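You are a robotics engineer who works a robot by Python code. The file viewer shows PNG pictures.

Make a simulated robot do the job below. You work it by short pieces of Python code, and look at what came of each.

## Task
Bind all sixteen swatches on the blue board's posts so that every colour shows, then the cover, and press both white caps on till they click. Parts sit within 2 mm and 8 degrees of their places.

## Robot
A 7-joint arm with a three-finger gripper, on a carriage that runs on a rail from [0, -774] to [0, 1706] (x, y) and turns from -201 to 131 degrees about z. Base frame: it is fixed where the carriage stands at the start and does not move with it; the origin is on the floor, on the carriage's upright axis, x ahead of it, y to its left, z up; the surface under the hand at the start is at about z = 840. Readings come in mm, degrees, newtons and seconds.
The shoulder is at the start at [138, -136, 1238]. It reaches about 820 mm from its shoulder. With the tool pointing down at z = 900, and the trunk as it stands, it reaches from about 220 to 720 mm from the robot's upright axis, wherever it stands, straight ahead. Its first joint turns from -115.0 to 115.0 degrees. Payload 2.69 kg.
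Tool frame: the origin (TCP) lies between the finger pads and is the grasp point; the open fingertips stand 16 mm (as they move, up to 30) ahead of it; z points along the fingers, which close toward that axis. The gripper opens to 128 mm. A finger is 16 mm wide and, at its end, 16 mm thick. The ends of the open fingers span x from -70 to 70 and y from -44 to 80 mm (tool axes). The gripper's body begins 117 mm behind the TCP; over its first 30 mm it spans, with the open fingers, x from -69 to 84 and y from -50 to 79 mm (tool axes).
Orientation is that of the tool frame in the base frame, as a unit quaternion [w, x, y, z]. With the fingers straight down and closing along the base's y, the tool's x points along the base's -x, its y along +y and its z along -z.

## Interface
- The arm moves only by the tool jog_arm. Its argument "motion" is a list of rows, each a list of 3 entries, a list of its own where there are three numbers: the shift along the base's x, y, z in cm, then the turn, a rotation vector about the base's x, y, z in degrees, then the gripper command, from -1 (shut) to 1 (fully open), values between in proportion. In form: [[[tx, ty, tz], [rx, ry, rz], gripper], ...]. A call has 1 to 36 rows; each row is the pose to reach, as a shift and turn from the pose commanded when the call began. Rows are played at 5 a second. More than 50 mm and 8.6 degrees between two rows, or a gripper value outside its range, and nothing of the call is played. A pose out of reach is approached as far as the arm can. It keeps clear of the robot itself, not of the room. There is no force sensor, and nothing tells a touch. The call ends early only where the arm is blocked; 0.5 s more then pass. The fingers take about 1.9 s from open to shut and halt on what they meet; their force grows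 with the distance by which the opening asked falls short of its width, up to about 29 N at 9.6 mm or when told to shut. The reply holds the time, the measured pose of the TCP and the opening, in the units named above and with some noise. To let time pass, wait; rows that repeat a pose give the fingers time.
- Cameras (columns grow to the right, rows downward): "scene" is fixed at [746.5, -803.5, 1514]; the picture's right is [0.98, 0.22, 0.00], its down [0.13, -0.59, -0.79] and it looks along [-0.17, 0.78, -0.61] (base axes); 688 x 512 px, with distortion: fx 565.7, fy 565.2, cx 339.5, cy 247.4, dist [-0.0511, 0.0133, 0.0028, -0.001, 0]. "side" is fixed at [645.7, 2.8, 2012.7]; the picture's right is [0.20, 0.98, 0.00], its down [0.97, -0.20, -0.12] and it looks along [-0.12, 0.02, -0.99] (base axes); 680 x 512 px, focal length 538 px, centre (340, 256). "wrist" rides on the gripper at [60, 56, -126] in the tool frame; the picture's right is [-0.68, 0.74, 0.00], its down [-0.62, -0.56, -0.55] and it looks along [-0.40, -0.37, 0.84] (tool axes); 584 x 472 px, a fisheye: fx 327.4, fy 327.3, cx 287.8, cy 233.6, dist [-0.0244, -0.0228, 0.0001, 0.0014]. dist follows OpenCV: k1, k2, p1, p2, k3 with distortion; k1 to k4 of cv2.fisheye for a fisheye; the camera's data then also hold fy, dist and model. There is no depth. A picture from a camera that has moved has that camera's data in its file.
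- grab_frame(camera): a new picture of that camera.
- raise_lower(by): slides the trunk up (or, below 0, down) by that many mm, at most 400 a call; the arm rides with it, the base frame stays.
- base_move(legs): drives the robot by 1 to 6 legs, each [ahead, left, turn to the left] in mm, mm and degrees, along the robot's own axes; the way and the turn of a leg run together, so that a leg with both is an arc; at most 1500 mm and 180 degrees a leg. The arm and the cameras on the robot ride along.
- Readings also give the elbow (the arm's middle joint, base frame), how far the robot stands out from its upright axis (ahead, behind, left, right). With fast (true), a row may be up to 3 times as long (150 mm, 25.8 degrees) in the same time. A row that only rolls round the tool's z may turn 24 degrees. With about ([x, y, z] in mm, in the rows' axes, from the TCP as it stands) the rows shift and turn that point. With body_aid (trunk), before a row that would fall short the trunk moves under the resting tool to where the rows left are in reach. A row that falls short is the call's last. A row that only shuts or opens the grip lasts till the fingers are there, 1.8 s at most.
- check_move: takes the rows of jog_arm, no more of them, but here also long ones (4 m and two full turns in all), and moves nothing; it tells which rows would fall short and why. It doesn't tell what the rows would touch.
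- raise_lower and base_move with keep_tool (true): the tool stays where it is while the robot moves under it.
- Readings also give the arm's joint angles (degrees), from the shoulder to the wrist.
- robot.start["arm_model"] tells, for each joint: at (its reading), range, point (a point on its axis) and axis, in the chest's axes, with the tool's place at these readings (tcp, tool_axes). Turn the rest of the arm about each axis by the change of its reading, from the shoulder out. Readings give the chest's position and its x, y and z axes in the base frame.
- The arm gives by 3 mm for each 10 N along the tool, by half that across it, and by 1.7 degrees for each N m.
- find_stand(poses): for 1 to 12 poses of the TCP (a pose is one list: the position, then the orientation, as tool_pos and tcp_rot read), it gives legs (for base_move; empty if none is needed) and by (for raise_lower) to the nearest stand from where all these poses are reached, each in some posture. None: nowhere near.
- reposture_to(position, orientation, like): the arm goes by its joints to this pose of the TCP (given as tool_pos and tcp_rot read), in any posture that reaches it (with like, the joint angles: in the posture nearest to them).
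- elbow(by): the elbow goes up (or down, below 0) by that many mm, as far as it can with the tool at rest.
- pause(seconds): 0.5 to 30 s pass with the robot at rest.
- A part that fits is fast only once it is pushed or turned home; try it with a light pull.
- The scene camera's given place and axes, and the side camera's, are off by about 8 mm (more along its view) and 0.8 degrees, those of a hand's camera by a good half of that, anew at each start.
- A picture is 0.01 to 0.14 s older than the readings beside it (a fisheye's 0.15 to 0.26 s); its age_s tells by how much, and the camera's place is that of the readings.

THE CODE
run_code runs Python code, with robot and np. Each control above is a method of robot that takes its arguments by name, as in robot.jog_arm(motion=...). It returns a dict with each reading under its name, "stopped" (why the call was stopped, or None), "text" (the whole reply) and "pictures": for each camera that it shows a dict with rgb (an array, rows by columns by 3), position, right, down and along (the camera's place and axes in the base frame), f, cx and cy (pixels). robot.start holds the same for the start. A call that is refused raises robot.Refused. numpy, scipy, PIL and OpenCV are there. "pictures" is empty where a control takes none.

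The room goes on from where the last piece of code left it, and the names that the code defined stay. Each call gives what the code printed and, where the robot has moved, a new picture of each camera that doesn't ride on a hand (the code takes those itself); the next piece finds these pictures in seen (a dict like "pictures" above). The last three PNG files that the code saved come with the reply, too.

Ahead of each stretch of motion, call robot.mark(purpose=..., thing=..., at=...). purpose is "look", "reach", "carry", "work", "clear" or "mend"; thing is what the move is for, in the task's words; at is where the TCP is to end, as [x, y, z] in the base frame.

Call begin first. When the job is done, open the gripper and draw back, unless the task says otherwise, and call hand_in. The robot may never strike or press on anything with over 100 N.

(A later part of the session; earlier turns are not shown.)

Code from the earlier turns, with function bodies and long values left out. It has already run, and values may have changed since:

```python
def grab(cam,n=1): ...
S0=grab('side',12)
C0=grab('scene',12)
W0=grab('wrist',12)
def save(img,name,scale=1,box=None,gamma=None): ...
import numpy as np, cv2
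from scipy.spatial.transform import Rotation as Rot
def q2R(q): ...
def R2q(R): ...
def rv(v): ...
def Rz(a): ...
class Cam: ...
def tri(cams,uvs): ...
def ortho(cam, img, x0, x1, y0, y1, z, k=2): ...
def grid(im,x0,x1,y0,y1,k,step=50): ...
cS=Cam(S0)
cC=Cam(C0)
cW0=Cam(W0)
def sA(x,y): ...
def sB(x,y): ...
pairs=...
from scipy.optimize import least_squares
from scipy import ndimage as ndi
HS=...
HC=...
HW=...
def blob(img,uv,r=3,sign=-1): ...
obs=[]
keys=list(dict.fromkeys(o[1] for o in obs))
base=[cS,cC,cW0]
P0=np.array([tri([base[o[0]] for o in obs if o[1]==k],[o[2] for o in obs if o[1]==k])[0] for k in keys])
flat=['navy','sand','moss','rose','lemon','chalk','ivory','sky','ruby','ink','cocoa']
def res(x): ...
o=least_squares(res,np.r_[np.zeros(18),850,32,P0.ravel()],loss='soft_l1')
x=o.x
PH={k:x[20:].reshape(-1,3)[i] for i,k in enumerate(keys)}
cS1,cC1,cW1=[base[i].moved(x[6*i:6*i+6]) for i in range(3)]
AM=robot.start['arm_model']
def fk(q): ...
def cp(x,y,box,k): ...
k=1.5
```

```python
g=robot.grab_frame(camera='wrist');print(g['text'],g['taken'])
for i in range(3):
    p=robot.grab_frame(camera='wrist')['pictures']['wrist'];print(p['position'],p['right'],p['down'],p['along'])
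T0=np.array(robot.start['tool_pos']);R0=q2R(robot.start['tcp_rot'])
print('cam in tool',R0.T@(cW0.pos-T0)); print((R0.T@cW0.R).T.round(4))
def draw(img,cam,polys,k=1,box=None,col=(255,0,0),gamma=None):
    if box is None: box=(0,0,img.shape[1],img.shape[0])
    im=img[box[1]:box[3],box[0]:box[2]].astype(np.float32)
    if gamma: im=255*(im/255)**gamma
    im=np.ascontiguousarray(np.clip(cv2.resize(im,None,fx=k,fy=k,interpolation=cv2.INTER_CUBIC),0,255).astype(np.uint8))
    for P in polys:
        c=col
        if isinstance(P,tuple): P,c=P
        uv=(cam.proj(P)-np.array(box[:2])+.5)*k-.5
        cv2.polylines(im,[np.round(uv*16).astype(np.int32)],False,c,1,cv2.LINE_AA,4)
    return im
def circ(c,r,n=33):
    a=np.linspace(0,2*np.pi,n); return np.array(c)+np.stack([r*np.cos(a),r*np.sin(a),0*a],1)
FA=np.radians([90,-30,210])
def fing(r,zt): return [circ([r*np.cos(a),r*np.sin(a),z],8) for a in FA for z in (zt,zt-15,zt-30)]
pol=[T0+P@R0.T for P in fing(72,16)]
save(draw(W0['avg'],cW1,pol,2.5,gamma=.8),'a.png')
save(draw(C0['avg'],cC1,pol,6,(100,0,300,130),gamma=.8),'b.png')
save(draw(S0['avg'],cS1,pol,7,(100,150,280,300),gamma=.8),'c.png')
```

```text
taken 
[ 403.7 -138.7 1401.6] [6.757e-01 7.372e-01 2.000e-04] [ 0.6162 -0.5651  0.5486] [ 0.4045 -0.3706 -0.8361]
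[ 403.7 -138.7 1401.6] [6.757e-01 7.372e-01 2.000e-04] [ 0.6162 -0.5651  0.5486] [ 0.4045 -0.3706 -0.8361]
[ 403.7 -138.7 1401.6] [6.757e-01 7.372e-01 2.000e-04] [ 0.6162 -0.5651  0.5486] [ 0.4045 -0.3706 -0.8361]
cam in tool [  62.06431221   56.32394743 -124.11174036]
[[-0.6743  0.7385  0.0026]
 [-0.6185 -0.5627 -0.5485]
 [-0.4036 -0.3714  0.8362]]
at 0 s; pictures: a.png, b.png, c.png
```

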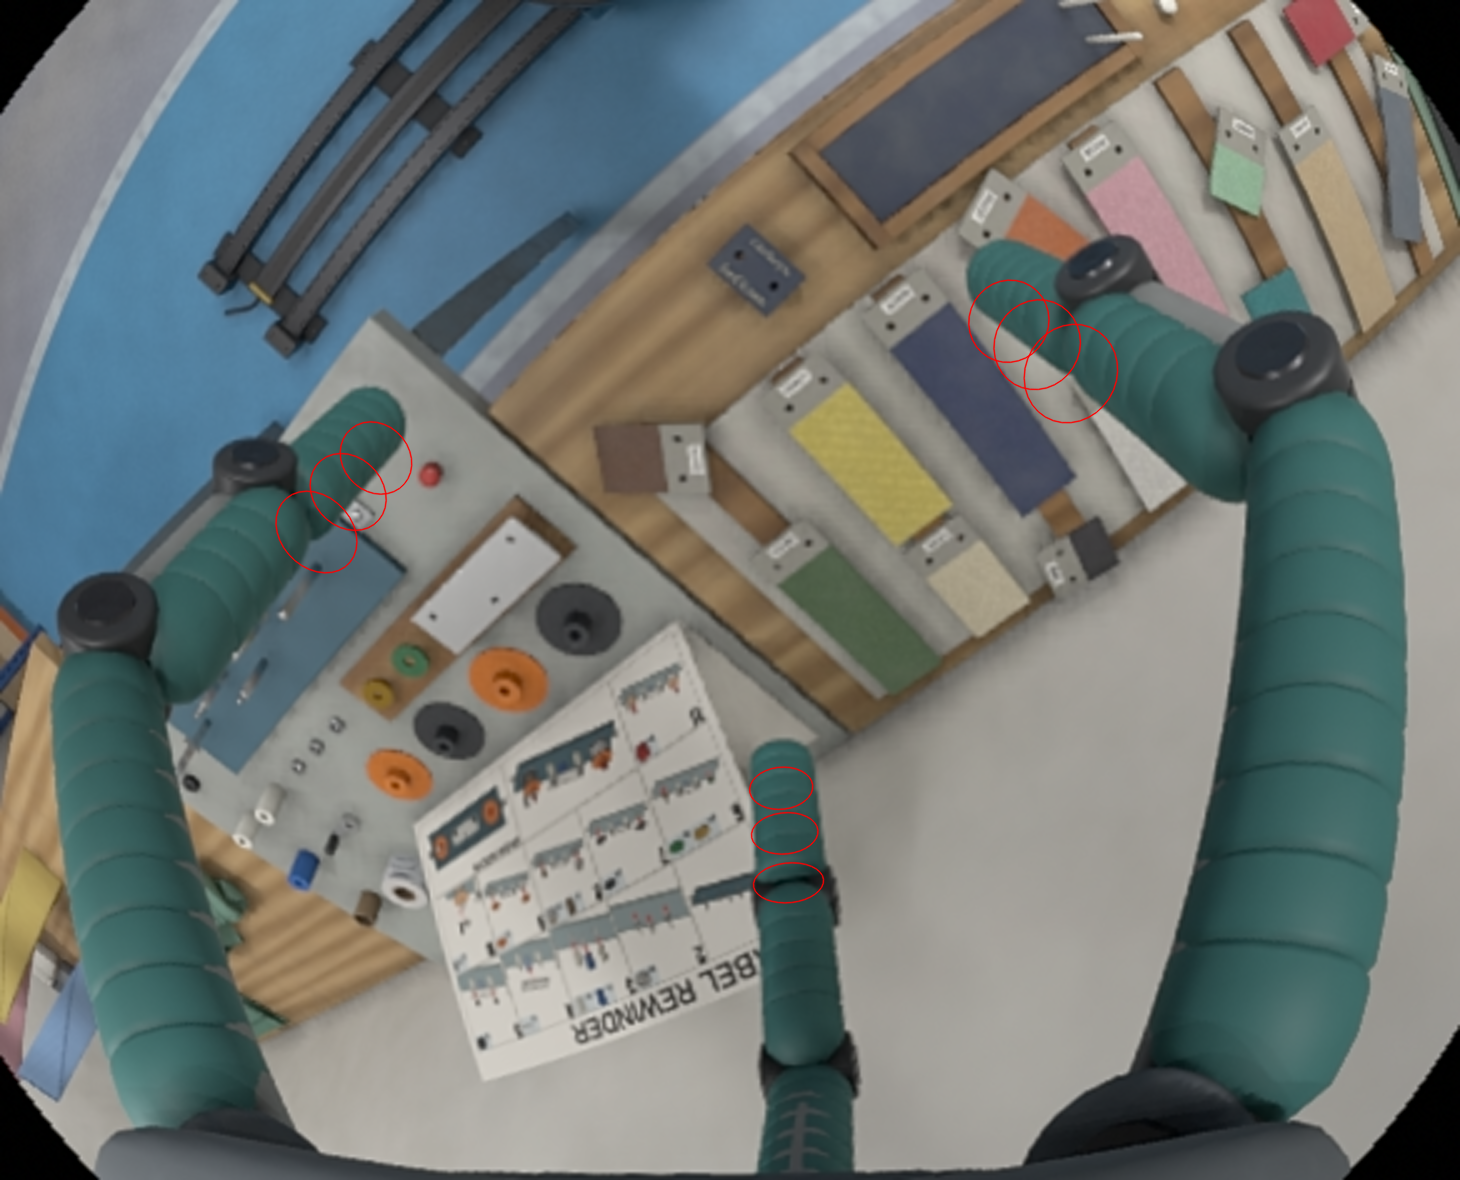

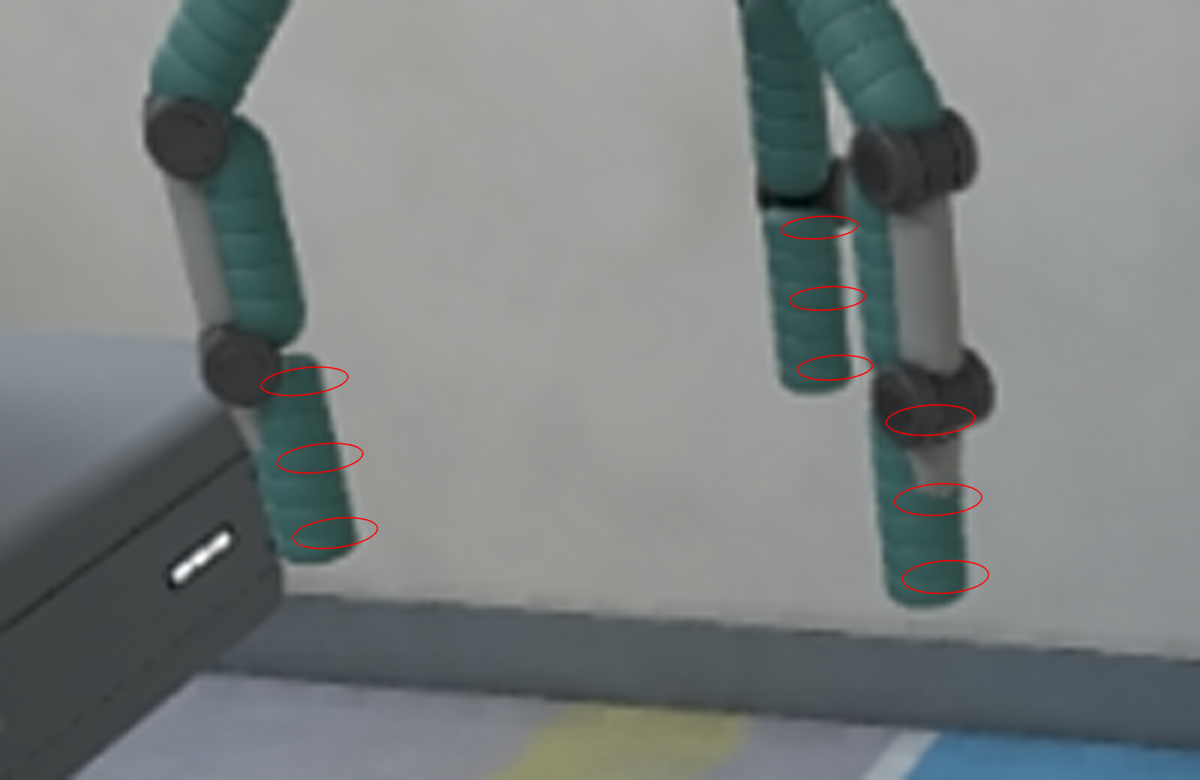

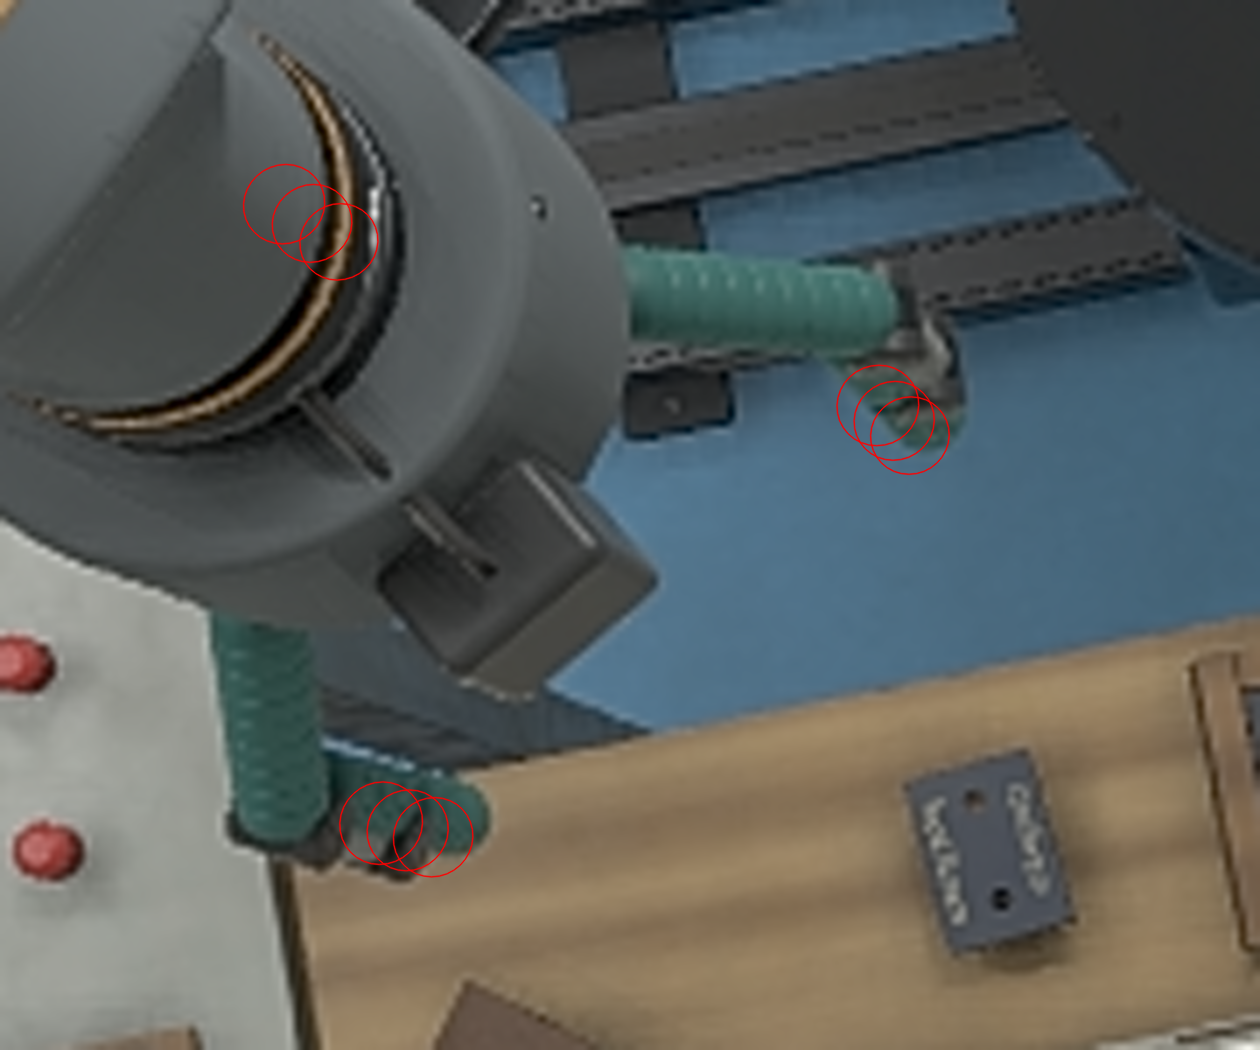

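```python
mot='''
import pickle
RD=np.diag([-1.,1,-1])
def ori(yaw,tx=0,ty=0): return rv([tx,ty,0])@Rz(yaw)@RD
def unori(R,near=0):
    z=R[:,2]; ax=np.cross([0,0,-1],z); s=np.linalg.norm(ax); t=np.zeros(3) if s<1e-12 else ax/s*np.degrees(np.arctan2(s,-z[2]))
    M=rv(t).T@R@RD; y=np.degrees(np.arctan2(M[1,0],M[0,0])); y+=360*np.round((near-y)/360); return np.array([y,t[0],t[1]])
def wp(p,o=None,w=None,v=200,r=30):
    return dict(p=np.array(p,float),o=None if o is None else np.array((list(np.atleast_1d(o))+[0,0])[:3],float),w=w,v=v,r=r)
def plan(wps,start=None,acc=420.,wmax=40.):
    s0=np.array(CMD if start is None else start,float); K=[s0]
    for w in wps:
        k=K[-1].copy(); k[:3]=w['p']
        if w['o'] is not None: k[3:6]=w['o']
        if w['w'] is not None: k[6]=w['w']
        K.append(k)
    K=np.array(K); LW=2.0
    ln=lambda d:np.sqrt((d[...,:3]**2).sum(-1)+LW**2*(d[...,3:6]**2).sum(-1))
    L=ln(np.diff(K,axis=0)); pts=[K[0]];vs=[wps[0]['v']]; n=len(wps); prev=K[0]
    for i in range(n):
        if i<n-1:
            r=min(wps[i]['r'],L[i]*(.98 if i==0 else .5),L[i+1]*(.98 if i==n-2 else .5)); a=K[i+1]+(K[i]-K[i+1])*r/L[i]; b=K[i+1]+(K[i+2]-K[i+1])*r/L[i+1]
        else: a=K[-1]
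        m=max(2,int(ln(a-prev)/.25))
        for t in np.linspace(0,1,m+1)[1:]: pts.append(prev+(a-prev)*t); vs.append(wps[i]['v'])
        if i<n-1:
            m=max(2,int(2*r/.25))
            for t in np.linspace(0,1,m+1)[1:]: pts.append((1-t)**2*a+2*t*(1-t)*K[i+1]+t*t*b); vs.append(wps[i]['v']*(1-t)+wps[i+1]['v']*t)
            prev=b
    pts=np.array(pts);vs=np.array(vs,float); keep=np.r_[True,ln(np.diff(pts,axis=0))>1e-7]; pts=pts[keep];vs=vs[keep]
    d=np.diff(pts,axis=0); ds=ln(d); ang=np.linalg.norm(d[:,3:6],axis=1)
    v=vs.copy(); v[1:]=np.minimum(v[1:],wmax*ds/(ang+1e-9))
    u=d[:,:3]/ds[:,None]; kap=np.linalg.norm(np.diff(u,axis=0),axis=1)/ds[1:]; v[1:-1]=np.minimum(v[1:-1],np.sqrt(1.5*acc/(kap+1e-9)))
    v[0]=v[-1]=0
    for i in range(1,len(v)): v[i]=min(v[i],np.sqrt(v[i-1]**2+2*acc*ds[i-1]))
    for i in range(len(v)-2,-1,-1): v[i]=min(v[i],np.sqrt(v[i+1]**2+2*acc*ds[i]))
    T=np.r_[0,np.cumsum(2*ds/(v[1:]+v[:-1]))]; N=max(1,int(np.ceil(T[-1]/.2))); tt=np.linspace(0,T[-1],N+1)[1:]
    return np.stack([np.interp(tt,T,pts[:,j]) for j in range(7)],1)
def rows(S,start=None):
    c=CMD if start is None else start; Rc=ori(*c[3:6]); out=[]
    for s in S:
        out.append([[float(a) for a in (s[:3]-c[:3])/10],[float(a) for a in np.degrees(Rot.from_matrix(ori(*s[3:6])@Rc.T).as_rotvec())],float(np.clip(s[6]/64-1,-1,1))])
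    return out
def note(r,show=True):
    global LAST
    LAST={k:v for k,v in r.items() if k!='pictures'}; LOG.append((CMD.copy(),LAST))
    if show:
        o=unori(q2R(r['tcp_rot']),CMD[3])
        print('t',r['time_s'],'pos',r['tool_pos'],'d',(np.array(r['tool_pos'])-CMD[:3]).round(1),'do',(o-CMD[3:6]).round(2),'w',r['grip_width'],'q',r['joint angles'],'base',r['robot x, y, heading'],'chz',r['chest position'][2],'STOP' if r['stopped'] else '',r['stopped'] or '')
def play(S,check=True,**kw):
    global CMD
    S=np.array(S)
    while len(S):
        A=S[:36];S=S[36:]; rw=rows(A)
        if check:
            t=robot.check_move(motion=rw)['text']
            if 'every row is in reach' not in t: raise RuntimeError(t)
        r=robot.jog_arm(motion=rw,**kw); CMD=A[-1].copy(); note(r)
        if r['stopped']: print(r['text']); raise RuntimeError('stopped: '+str(r['stopped']))
    return r
def go(wps,**kw): return play(plan(wps),**kw)
def grip(w):
    s=CMD.copy(); s[6]=w; return play([s],check=False)
def shot(name,n=6):
    p=grab('wrist',n); p['read']=LAST; p['cmd']=CMD.copy(); SH[name]=p; return p
'''
open('mot.py','w').write(mot); exec(mot)
CMD=np.array([465.5,-194.8,1277.6,0,0,0,128.]); LOG=[]; LAST={k:v for k,v in robot.start.items() if k!='pictures'}
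SH={}; W0['read']=LAST; W0['cmd']=CMD.copy(); SH['start']=W0
S=plan([wp([639,-118.5,1020],0,94,v=230,r=200),wp([639,-118.5,945],v=230)])
print(S.round(1))
robot.mark(purpose='reach',thing='navy swatch',at=[639,-118.5,870])
r=play(S); print(r['text'])
W=shot('navy_h'); C1=grab('scene',4); S1=grab('side',4)
R=q2R(r['tcp_rot']); print(R.T@(W['position']-np.array(r['tool_pos'])), (R.T@Cam(W).R).T.round(4))
save(W['avg'],'a.png',2.5,gamma=.8)
```

```text
[[ 469.5 -193.  1271.7    0.     0.     0.   127.2]
 [ 481.4 -187.8 1254.     0.     0.     0.   124.9]
 [ 501.3 -179.1 1224.4    0.     0.     0.   121. ]
 [ 524.6 -168.8 1189.8    0.     0.     0.   116.4]
 [ 548.  -158.5 1155.2    0.     0.     0.   111.8]
 [ 571.3 -148.3 1120.6    0.     0.     0.   107.3]
 [ 594.6 -138.  1085.9    0.     0.     0.   102.7]
 [ 616.  -128.6 1049.9    0.     0.     0.    98.5]
 [ 630.8 -122.1 1010.2    0.     0.     0.    95.6]
 [ 637.5 -119.2  974.3    0.     0.     0.    94.3]
 [ 638.9 -118.5  952.3    0.     0.     0.    94. ]
 [ 639.  -118.5  945.     0.     0.     0.    94. ]]
t 2.8 pos [636.7, -116.7, 944.4] d [-2.3  1.8 -0.6] do [-0.34  0.23 -0.12] w 95.3 q [47.6, -47.2, 63.9, 67.6, -14.7, 56.5, -15.3] base [-1.4, -1.5, -0.0] chz 1258.5  
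time_s: 2.8
tool_pos: [636.7, -116.7, 944.4]
tcp_rot: [0.001, 0.003, 1.0, 0.002]
grip_width: 95.3
joint angles: [47.6, -47.2, 63.9, 67.6, -14.7, 56.5, -15.3]
elbow: [436.4, -116.7, 1351.9]
joints allow a turn about the tool's z of: [180.0, -150.0]
trunk travel left (down, up): [-875.0, 115.0]
robot x, y, heading: [-1.4, -1.5, -0.0]
stands out: [707.0, 219.0, 1916.0, 984.0]
chest position: [-0.2, 0.2, 1258.5]
chest axes: [[1.0, 0.0, 0.0], [0.0, 1.0, 0.0], [0.0, 0.0, 1.0]]
[  60.48170766   55.2359553  -124.6002098 ] [[-6.749e-01  7.379e-01  1.000e-04]
 [-6.171e-01 -5.643e-01 -5.484e-01]
 [-4.046e-01 -3.702e-01  8.362e-01]]
at 3 s; pictures: scene, side, a.png
```

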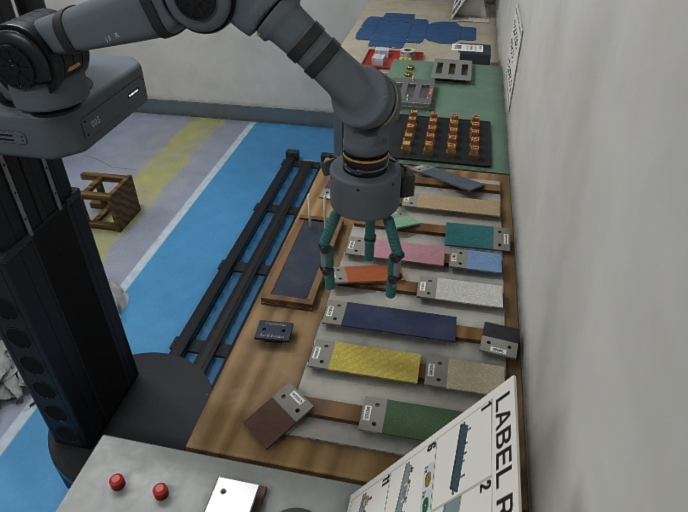

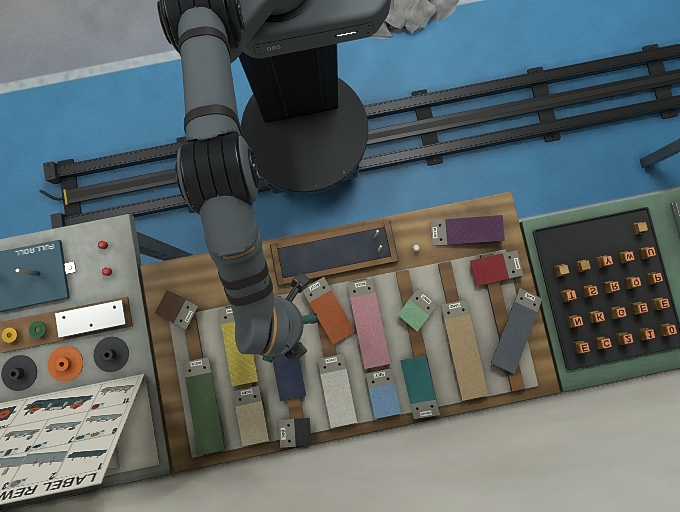

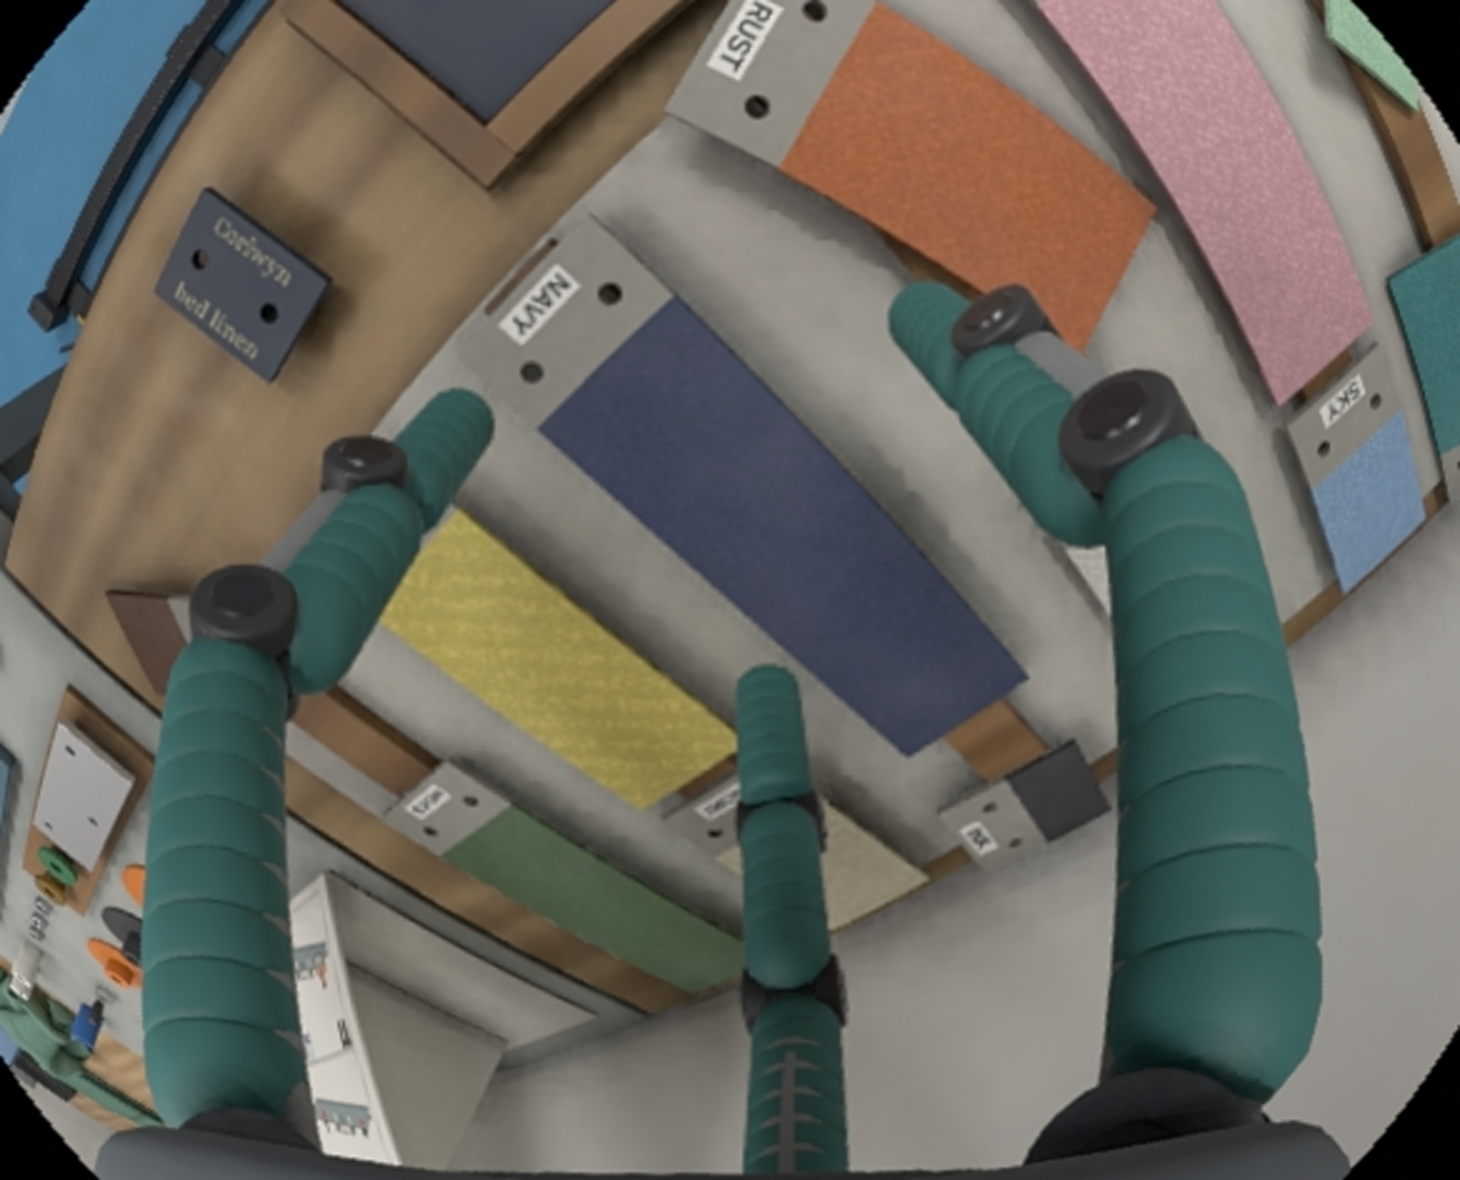

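```python
vis='''
def samp(img,uv):
    uv=np.asarray(uv,np.float64); sh=uv.shape[:-1]; c=[uv[...,1].ravel(),uv[...,0].ravel()]
    return np.stack([ndi.map_coordinates(img[...,k],c,order=1,mode='nearest') for k in range(img.shape[2])],-1).reshape(sh+(img.shape[2],))
def edges(img,uv,nrm,w=3,pol=None,sig=.7):
    # strongest colour step along the normal; pol: +1 brighter along nrm, -1 darker
    t=np.arange(-w-2,w+2.01,.2); pr=samp(img,uv[:,None]+t[None,:,None]*nrm[:,None])
    tg=np.stack([-nrm[:,1],nrm[:,0]],1)
    g=ndi.gaussian_filter1d(pr,sig/.2,axis=1,order=1,mode='nearest')/.2
    m=np.linalg.norm(g,axis=2) if pol is None else np.maximum(pol*g.mean(2)*1.73,0)
    mm=m*(np.abs(t)<=w)*np.exp(-.5*(t/(1.2*w))**2); i=np.clip(mm.argmax(1),1,len(t)-2); ar=np.arange(len(uv))
    for _ in range(3):
        i=np.clip(i+(m[ar,i+1]>m[ar,i])*1-(m[ar,i-1]>m[ar,i])*1,1,len(t)-2)
    a,b,c=m[ar,i-1],m[ar,i],m[ar,i+1]; off=t[i]+.2*np.clip(.5*(a-c)/(a-2*b+c-1e-9),-1,1)
    ok=(uv[:,0]>3)&(uv[:,1]>3)&(uv[:,0]<img.shape[1]-4)&(uv[:,1]<img.shape[0]-4)&(np.abs(off)<w)
    return off,b*ok
def holefit(cam,img,c,Rm=np.eye(3),r=3.,w=(3,2,1.5)):
    c=np.array(c,float); a=np.linspace(0,2*np.pi,32,endpoint=False); D=np.stack([np.cos(a),np.sin(a),0*a],1)@Rm.T
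    for ww in w:
        P=c+r*D; uv=cam.proj(P); tg=cam.proj(P+.01*np.cross(Rm[:,2],D))-uv; n=np.stack([tg[:,1],-tg[:,0]],1); n/=np.linalg.norm(n,axis=1,keepdims=True)
        n*=np.sign(((uv-cam.proj(c))*n).sum(1))[:,None]
        off,s=edges(img,uv,n,ww,+1); q=uv+off[:,None]*n; ok=s>3
        f=lambda x:((cam.proj(c+Rm[:,0]*x[0]+Rm[:,1]*x[1]+x[2]*D)-q)*n).sum(1)[ok]
        o=least_squares(f,[0,0,r],loss='soft_l1',f_scale=.3); c=c+Rm[:,0]*o.x[0]+Rm[:,1]*o.x[1]; r=o.x[2]
    return c,r,np.sqrt(np.mean(o.fun**2))
'''
open('vis.py','w').write(vis); exec(vis)
W=SH['navy_h']; cw=Cam(W)
print(W['position'],W['right'],W['down'],W['along'])
pick={('navy',0):(531,372),('navy',1):(609,293),('rust',0):(757,106),('cover',0):(199,258),('cover',1):(268,313),('moss',0):(430,831),('moss',1):(471,800),('sky',0):(1323,447),('sky',1):(1375,401),('ink',0):(989,807),('ink',1):(1016,842),('ivory',0):(715,832)}
OBS={}
for k,(x,y) in pick.items():
    u=cp(x,y,(0,0),2.5); c=cw.onz(u,PH[k][2]); c2,r,e=holefit(cw,W['avg'],c)
    ub=cw.proj(c2) if k[0] in('navy','rust','cover') else blob(W['avg'],u)
    OBS[k]=ub; print(k,c.round(1),c2.round(1),round(r,2),round(e,2),(c2-PH[k]).round(1),(ub-u).round(2))
save(ortho(cw,W['avg'],560,640,-180,-80,850.4,14),'a.png',gamma=.9)
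save(C1['avg'],'b.png',9,(300,190,430,320),.8)
save(W['avg'],'c.png',5,(140,90,420,340),.7)
```

```text
[ 576.3  -61.6 1069.1] [0.6793 0.7338 0.0042] [ 0.6126 -0.5702  0.5473] [ 0.404  -0.3693 -0.8369]
('navy', 0) [ 592.5 -148.4  850.4] [ 592.6 -148.3  850.4] 3.24 0.09 [-1.4 -1.6  0. ] [0.14 0.03]
('navy', 1) [ 592.2 -116.1  850.4] [ 592.4 -116.1  850.4] 3.16 0.11 [-1.4 -1.7  0. ] [0.19 0.2 ]
('rust', 0) [581.1 -52.4 856. ] [581.1 -52.5 856. ] 3.08 0.1 [-1.6 -1.2  0. ] [-0.13  0.22]
('cover', 0) [ 484.8 -194.3  849.4] [ 483.9 -195.6  849.4] 2.05 0.59 [-2.6 -2.9  0. ] [-1.41  0.67]
('cover', 1) [ 517.1 -192.   849.3] [ 517.2 -191.9  849.3] 3.19 0.07 [-1.5 -2.1  0. ] [0.19 0.02]
('moss', 0) [ 689.9 -339.8  850.3] [ 690.  -340.   850.3] 2.91 0.08 [-0.5 -4.5  0. ] [-0.11  0.11]
('moss', 1) [ 689.7 -306.2  850.4] [ 689.9 -306.9  850.4] 3.06 0.11 [-0.3 -3.7  0. ] [-0.13  0.37]
('sky', 0) [786.9  42.3 850.4] [787.6  42.3 850.4] 3.03 0.14 [-1.7 -1.1  0. ] [0.11 0.24]
('sky', 1) [787.2  74.2 850.4] [787.3  74.3 850.4] 3.09 0.1 [-2.  -1.4  0. ] [ 0.03 -0.19]
('ink', 0) [ 842.  -151.2  850.4] [ 842.3 -151.2  850.4] 2.99 0.13 [-0.4 -1.8  0. ] [-0.07  0.09]
('ink', 1) [ 874.5 -154.6  850.5] [ 874.4 -155.2  850.5] 3.0 0.19 [-0.3 -1.7  0. ] [-0.27  0.22]
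('ivory', 0) [ 770.4 -243.   850.4] [ 771.  -243.8  850.4] 2.64 0.17 [ 0.5 -3.4  0. ] [-0.28  0.53]
at 3 s; pictures: a.png, b.png, c.png
```

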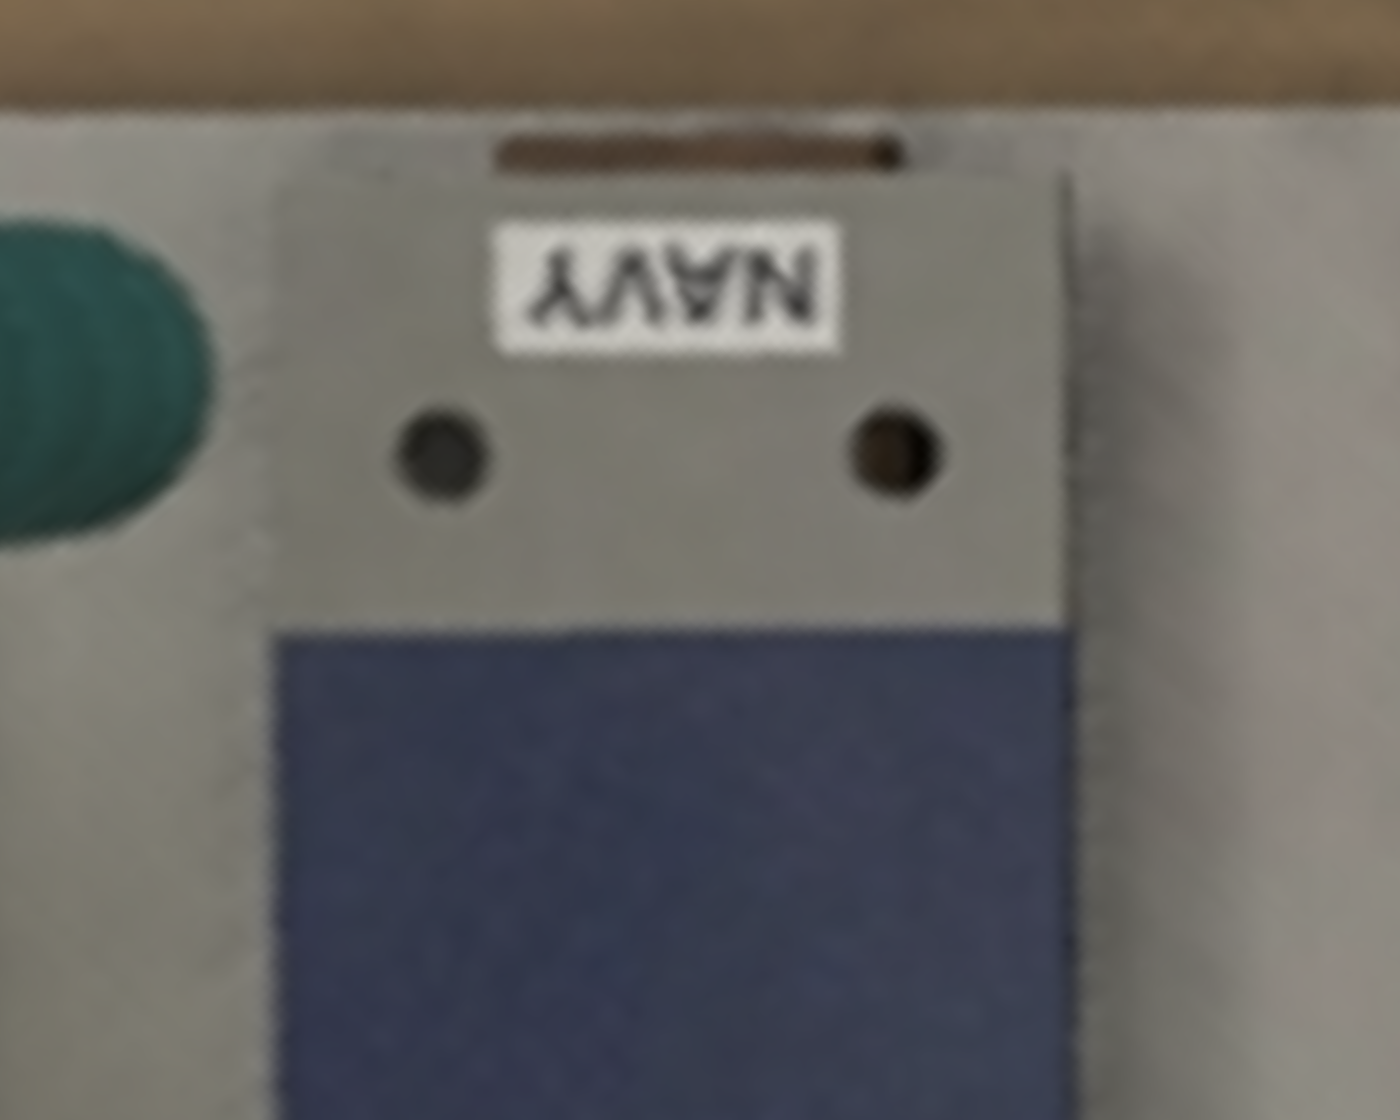

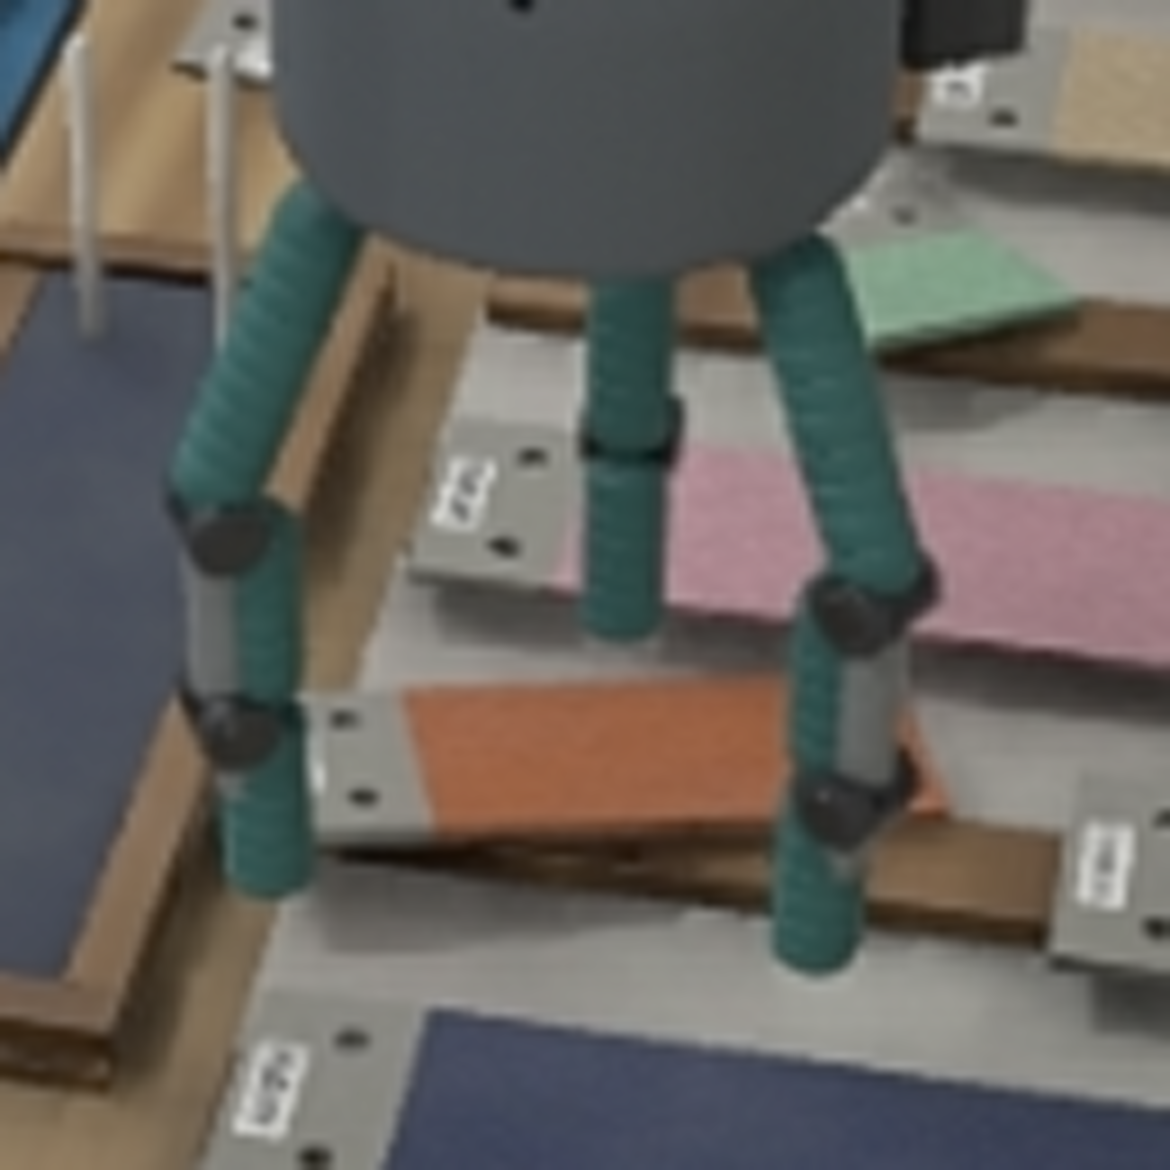

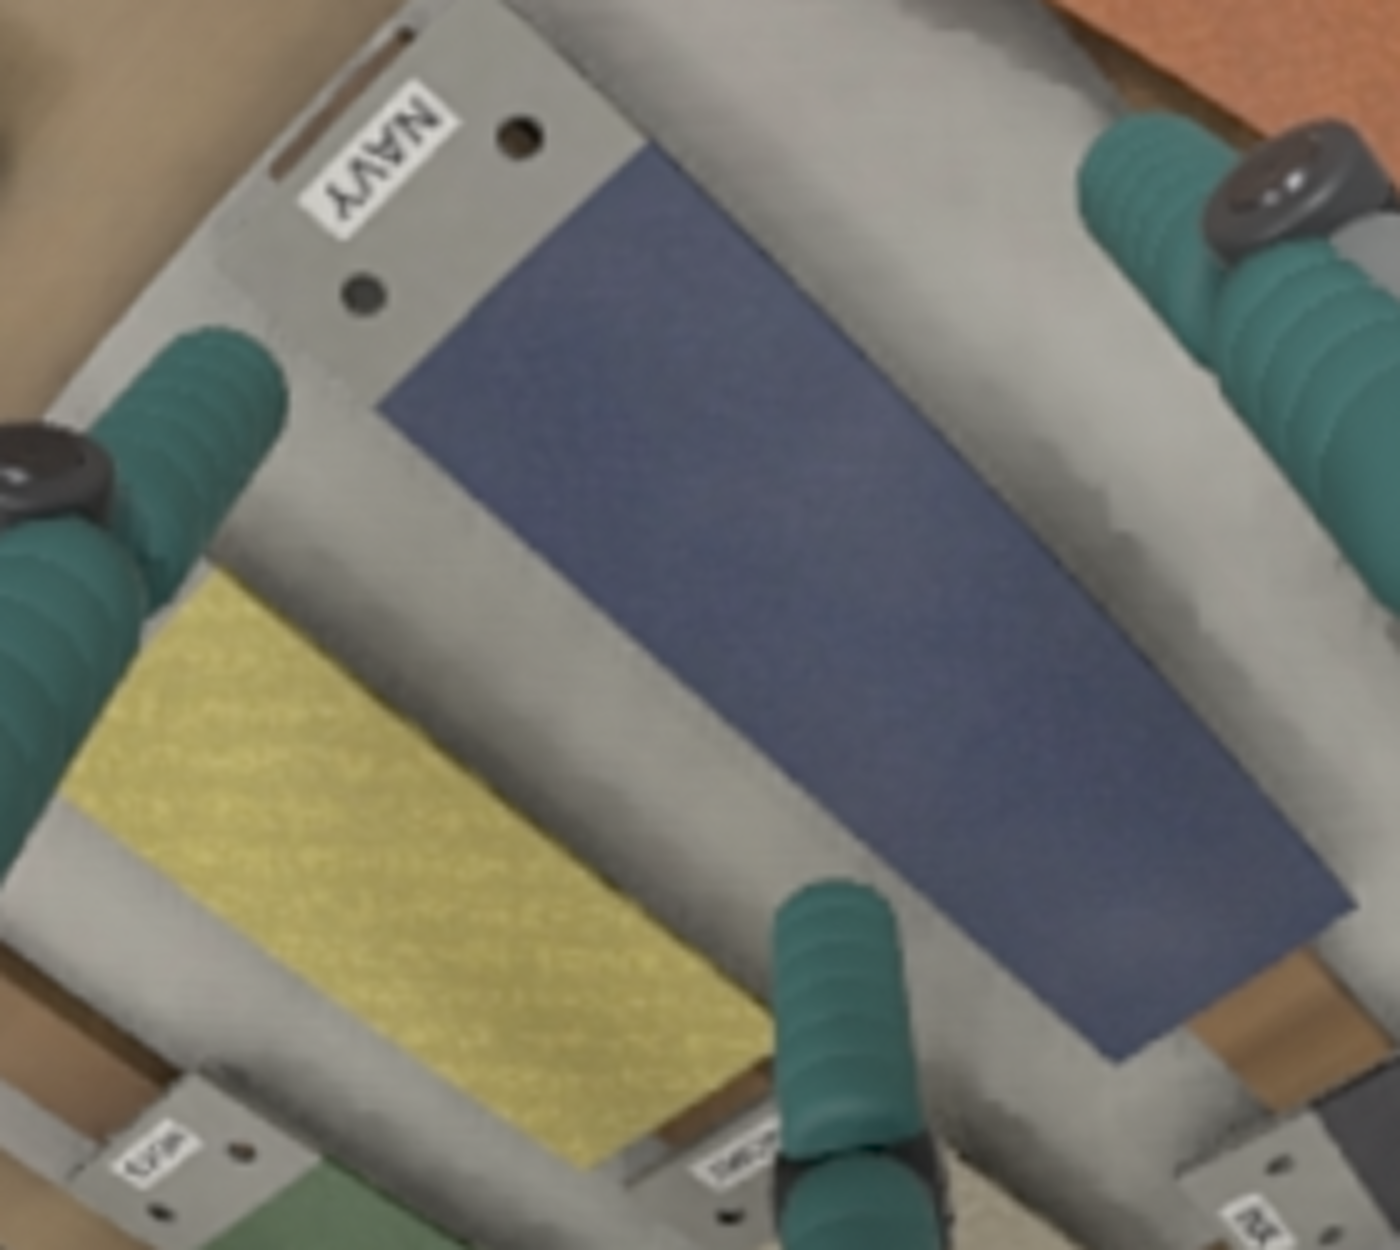

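```python
vis2='''
def fcontour(C,cen,zt,rad=8.,e=2.5,zs=(4,7,10,13,16)):
    dv=C[:2]-cen; d=np.linalg.norm(dv); tc=np.arctan2(dv[1],dv[0]); out=[]
    t0=np.arccos(rad/d)
    for sg in (-1,1):
        for z in zs: out.append((tc+sg*t0,0.,z-e))
    for th in np.linspace(-t0*.9,t0*.9,13):
        ph=np.arctan2(d*np.cos(th)-rad+1,zt-e/2-C[2]); out.append((tc+th,max(ph,0),0.))
    return np.array(out)
def fpts(par,cen,zt,rad=8.,e=2.5):
    th,ph,dz=par.T; rho=rad-e+e*np.cos(ph); z=zt-e+e*np.sin(ph)-dz
    P=np.stack([cen[0]+rho*np.cos(th),cen[1]+rho*np.sin(th),z],1); N=np.stack([np.cos(ph)*np.cos(th),np.cos(ph)*np.sin(th),np.sin(ph)],1)
    return P,N
def fmeas(camT,img,cen,zt,w=3,rad=8.):
    par=fcontour(camT.pos,cen,zt,rad); P,N=fpts(par,cen,zt,rad); uv=camT.proj(P); n=camT.proj(P+.01*N)-uv
    # image normal: perpendicular to the contour
    th=par[:,0]; Tn=np.where((par[:,1]==0)[:,None],np.array([[0,0,1.]]),np.stack([-np.sin(th),np.cos(th),0*th],1)); tg=camT.proj(P+.01*Tn)-uv
    m=np.stack([tg[:,1],-tg[:,0]],1); m/=np.linalg.norm(m,axis=1,keepdims=True); m*=np.sign((m*n).sum(1))[:,None]
    off,s=edges(img,uv,m,w); ok=s>6
    return par[ok],(uv+off[:,None]*m)[ok],m[ok]
'''
open('vis2.py','w').write(vis2); exec(vis2)
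Rm0=np.array([[-0.6749,0.7379,0],[-0.6171,-0.5643,-0.5484],[-0.4046,-0.3702,0.8362]]).T
camT0=Cam(W0,[61.5,56,-124.3],Rot.from_matrix(Rm0).as_matrix())
cen=lambda r,i:r*np.array([np.cos(FA[i]),np.sin(FA[i])])
x=np.array([-0,0,0,0,0,0,55.5,24,8.])
# coarse start from hand-picked tip centres
tp0={0:(1004,278),1:(368,424),2:(780,760)};tp1={0:(925,317),1:(460,422),2:(767,684)}
def r0(x):
    c=camT0.moved(x[:6]); r=[]
    for i in range(3):
        r+=list(c.proj(np.r_[cen(72,i),14.5])-cp(*tp0[i],(0,0),2.5))+list(c.proj(np.r_[cen(55.4,i),x[7]-1.5])-cp(*tp1[i],(0,0),2.5))
    return np.r_[r,x[:6]/np.array([4,4,4,.4,.4,.4]),x[6]-55.4,x[8]-8]
x=least_squares(r0,x).x;print(x.round(2))
for w in (4,3,2,2):
    c=camT0.moved(x[:6]); FM=[]
    for j,(im,r,zt) in enumerate([(W0,72,16),(W,x[6],x[7])]):
        for i in range(3): FM.append((j,i)+fmeas(c,im['avg'],cen(r,i),zt,w,x[8]))
    def rf(x):
        c=camT0.moved(x[:6]); r=[]
        for j,i,par,q,m in FM:
            P,_=fpts(par,cen([72,x[6]][j],i),[16,x[7]][j],x[8]); r+=list(((c.proj(P)-q)*m).sum(1)/.4)
        return np.r_[r,x[:6]/np.array([4,4,4,.4,.4,.4])]
    o=least_squares(rf,x,loss='soft_l1');x=o.x;print(x.round(2),np.sqrt(np.mean(o.fun**2))*.4)
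xf=x.copy(); c=camT0.moved(x[:6])
print(np.sqrt(np.diag(np.linalg.inv(o.jac.T@o.jac))).round(2))
save(draw(W0['avg'],c,fing(72,16),4,(100,70,460,380),gamma=.8),'a.png')
save(draw(W['avg'],c,fing(x[6],x[7]),4,(100,70,460,380),gamma=.8),'b.png')
```

```text
[-5.55 -3.26 -3.56  0.07 -0.35  0.44 55.4  26.46  8.  ]
[-6.07 -4.62 -4.69 -0.37 -0.06  0.35 55.59 25.2   7.85] 0.5151253684584443
[-6.180e+00 -4.560e+00 -4.760e+00 -3.600e-01 -3.000e-02  3.800e-01
  5.560e+01  2.523e+01  7.840e+00] 0.379285628578058
[-6.180e+00 -4.580e+00 -4.780e+00 -3.700e-01 -3.000e-02  3.800e-01
  5.560e+01  2.524e+01  7.840e+00] 0.33535100619272606
[-6.190e+00 -4.580e+00 -4.790e+00 -3.600e-01 -3.000e-02  3.800e-01
  5.560e+01  2.524e+01  7.840e+00] 0.3348573749488953
[0.43 0.76 0.28 0.27 0.13 0.07 0.06 0.17 0.03]
at 3 s; pictures: a.png, b.png
```

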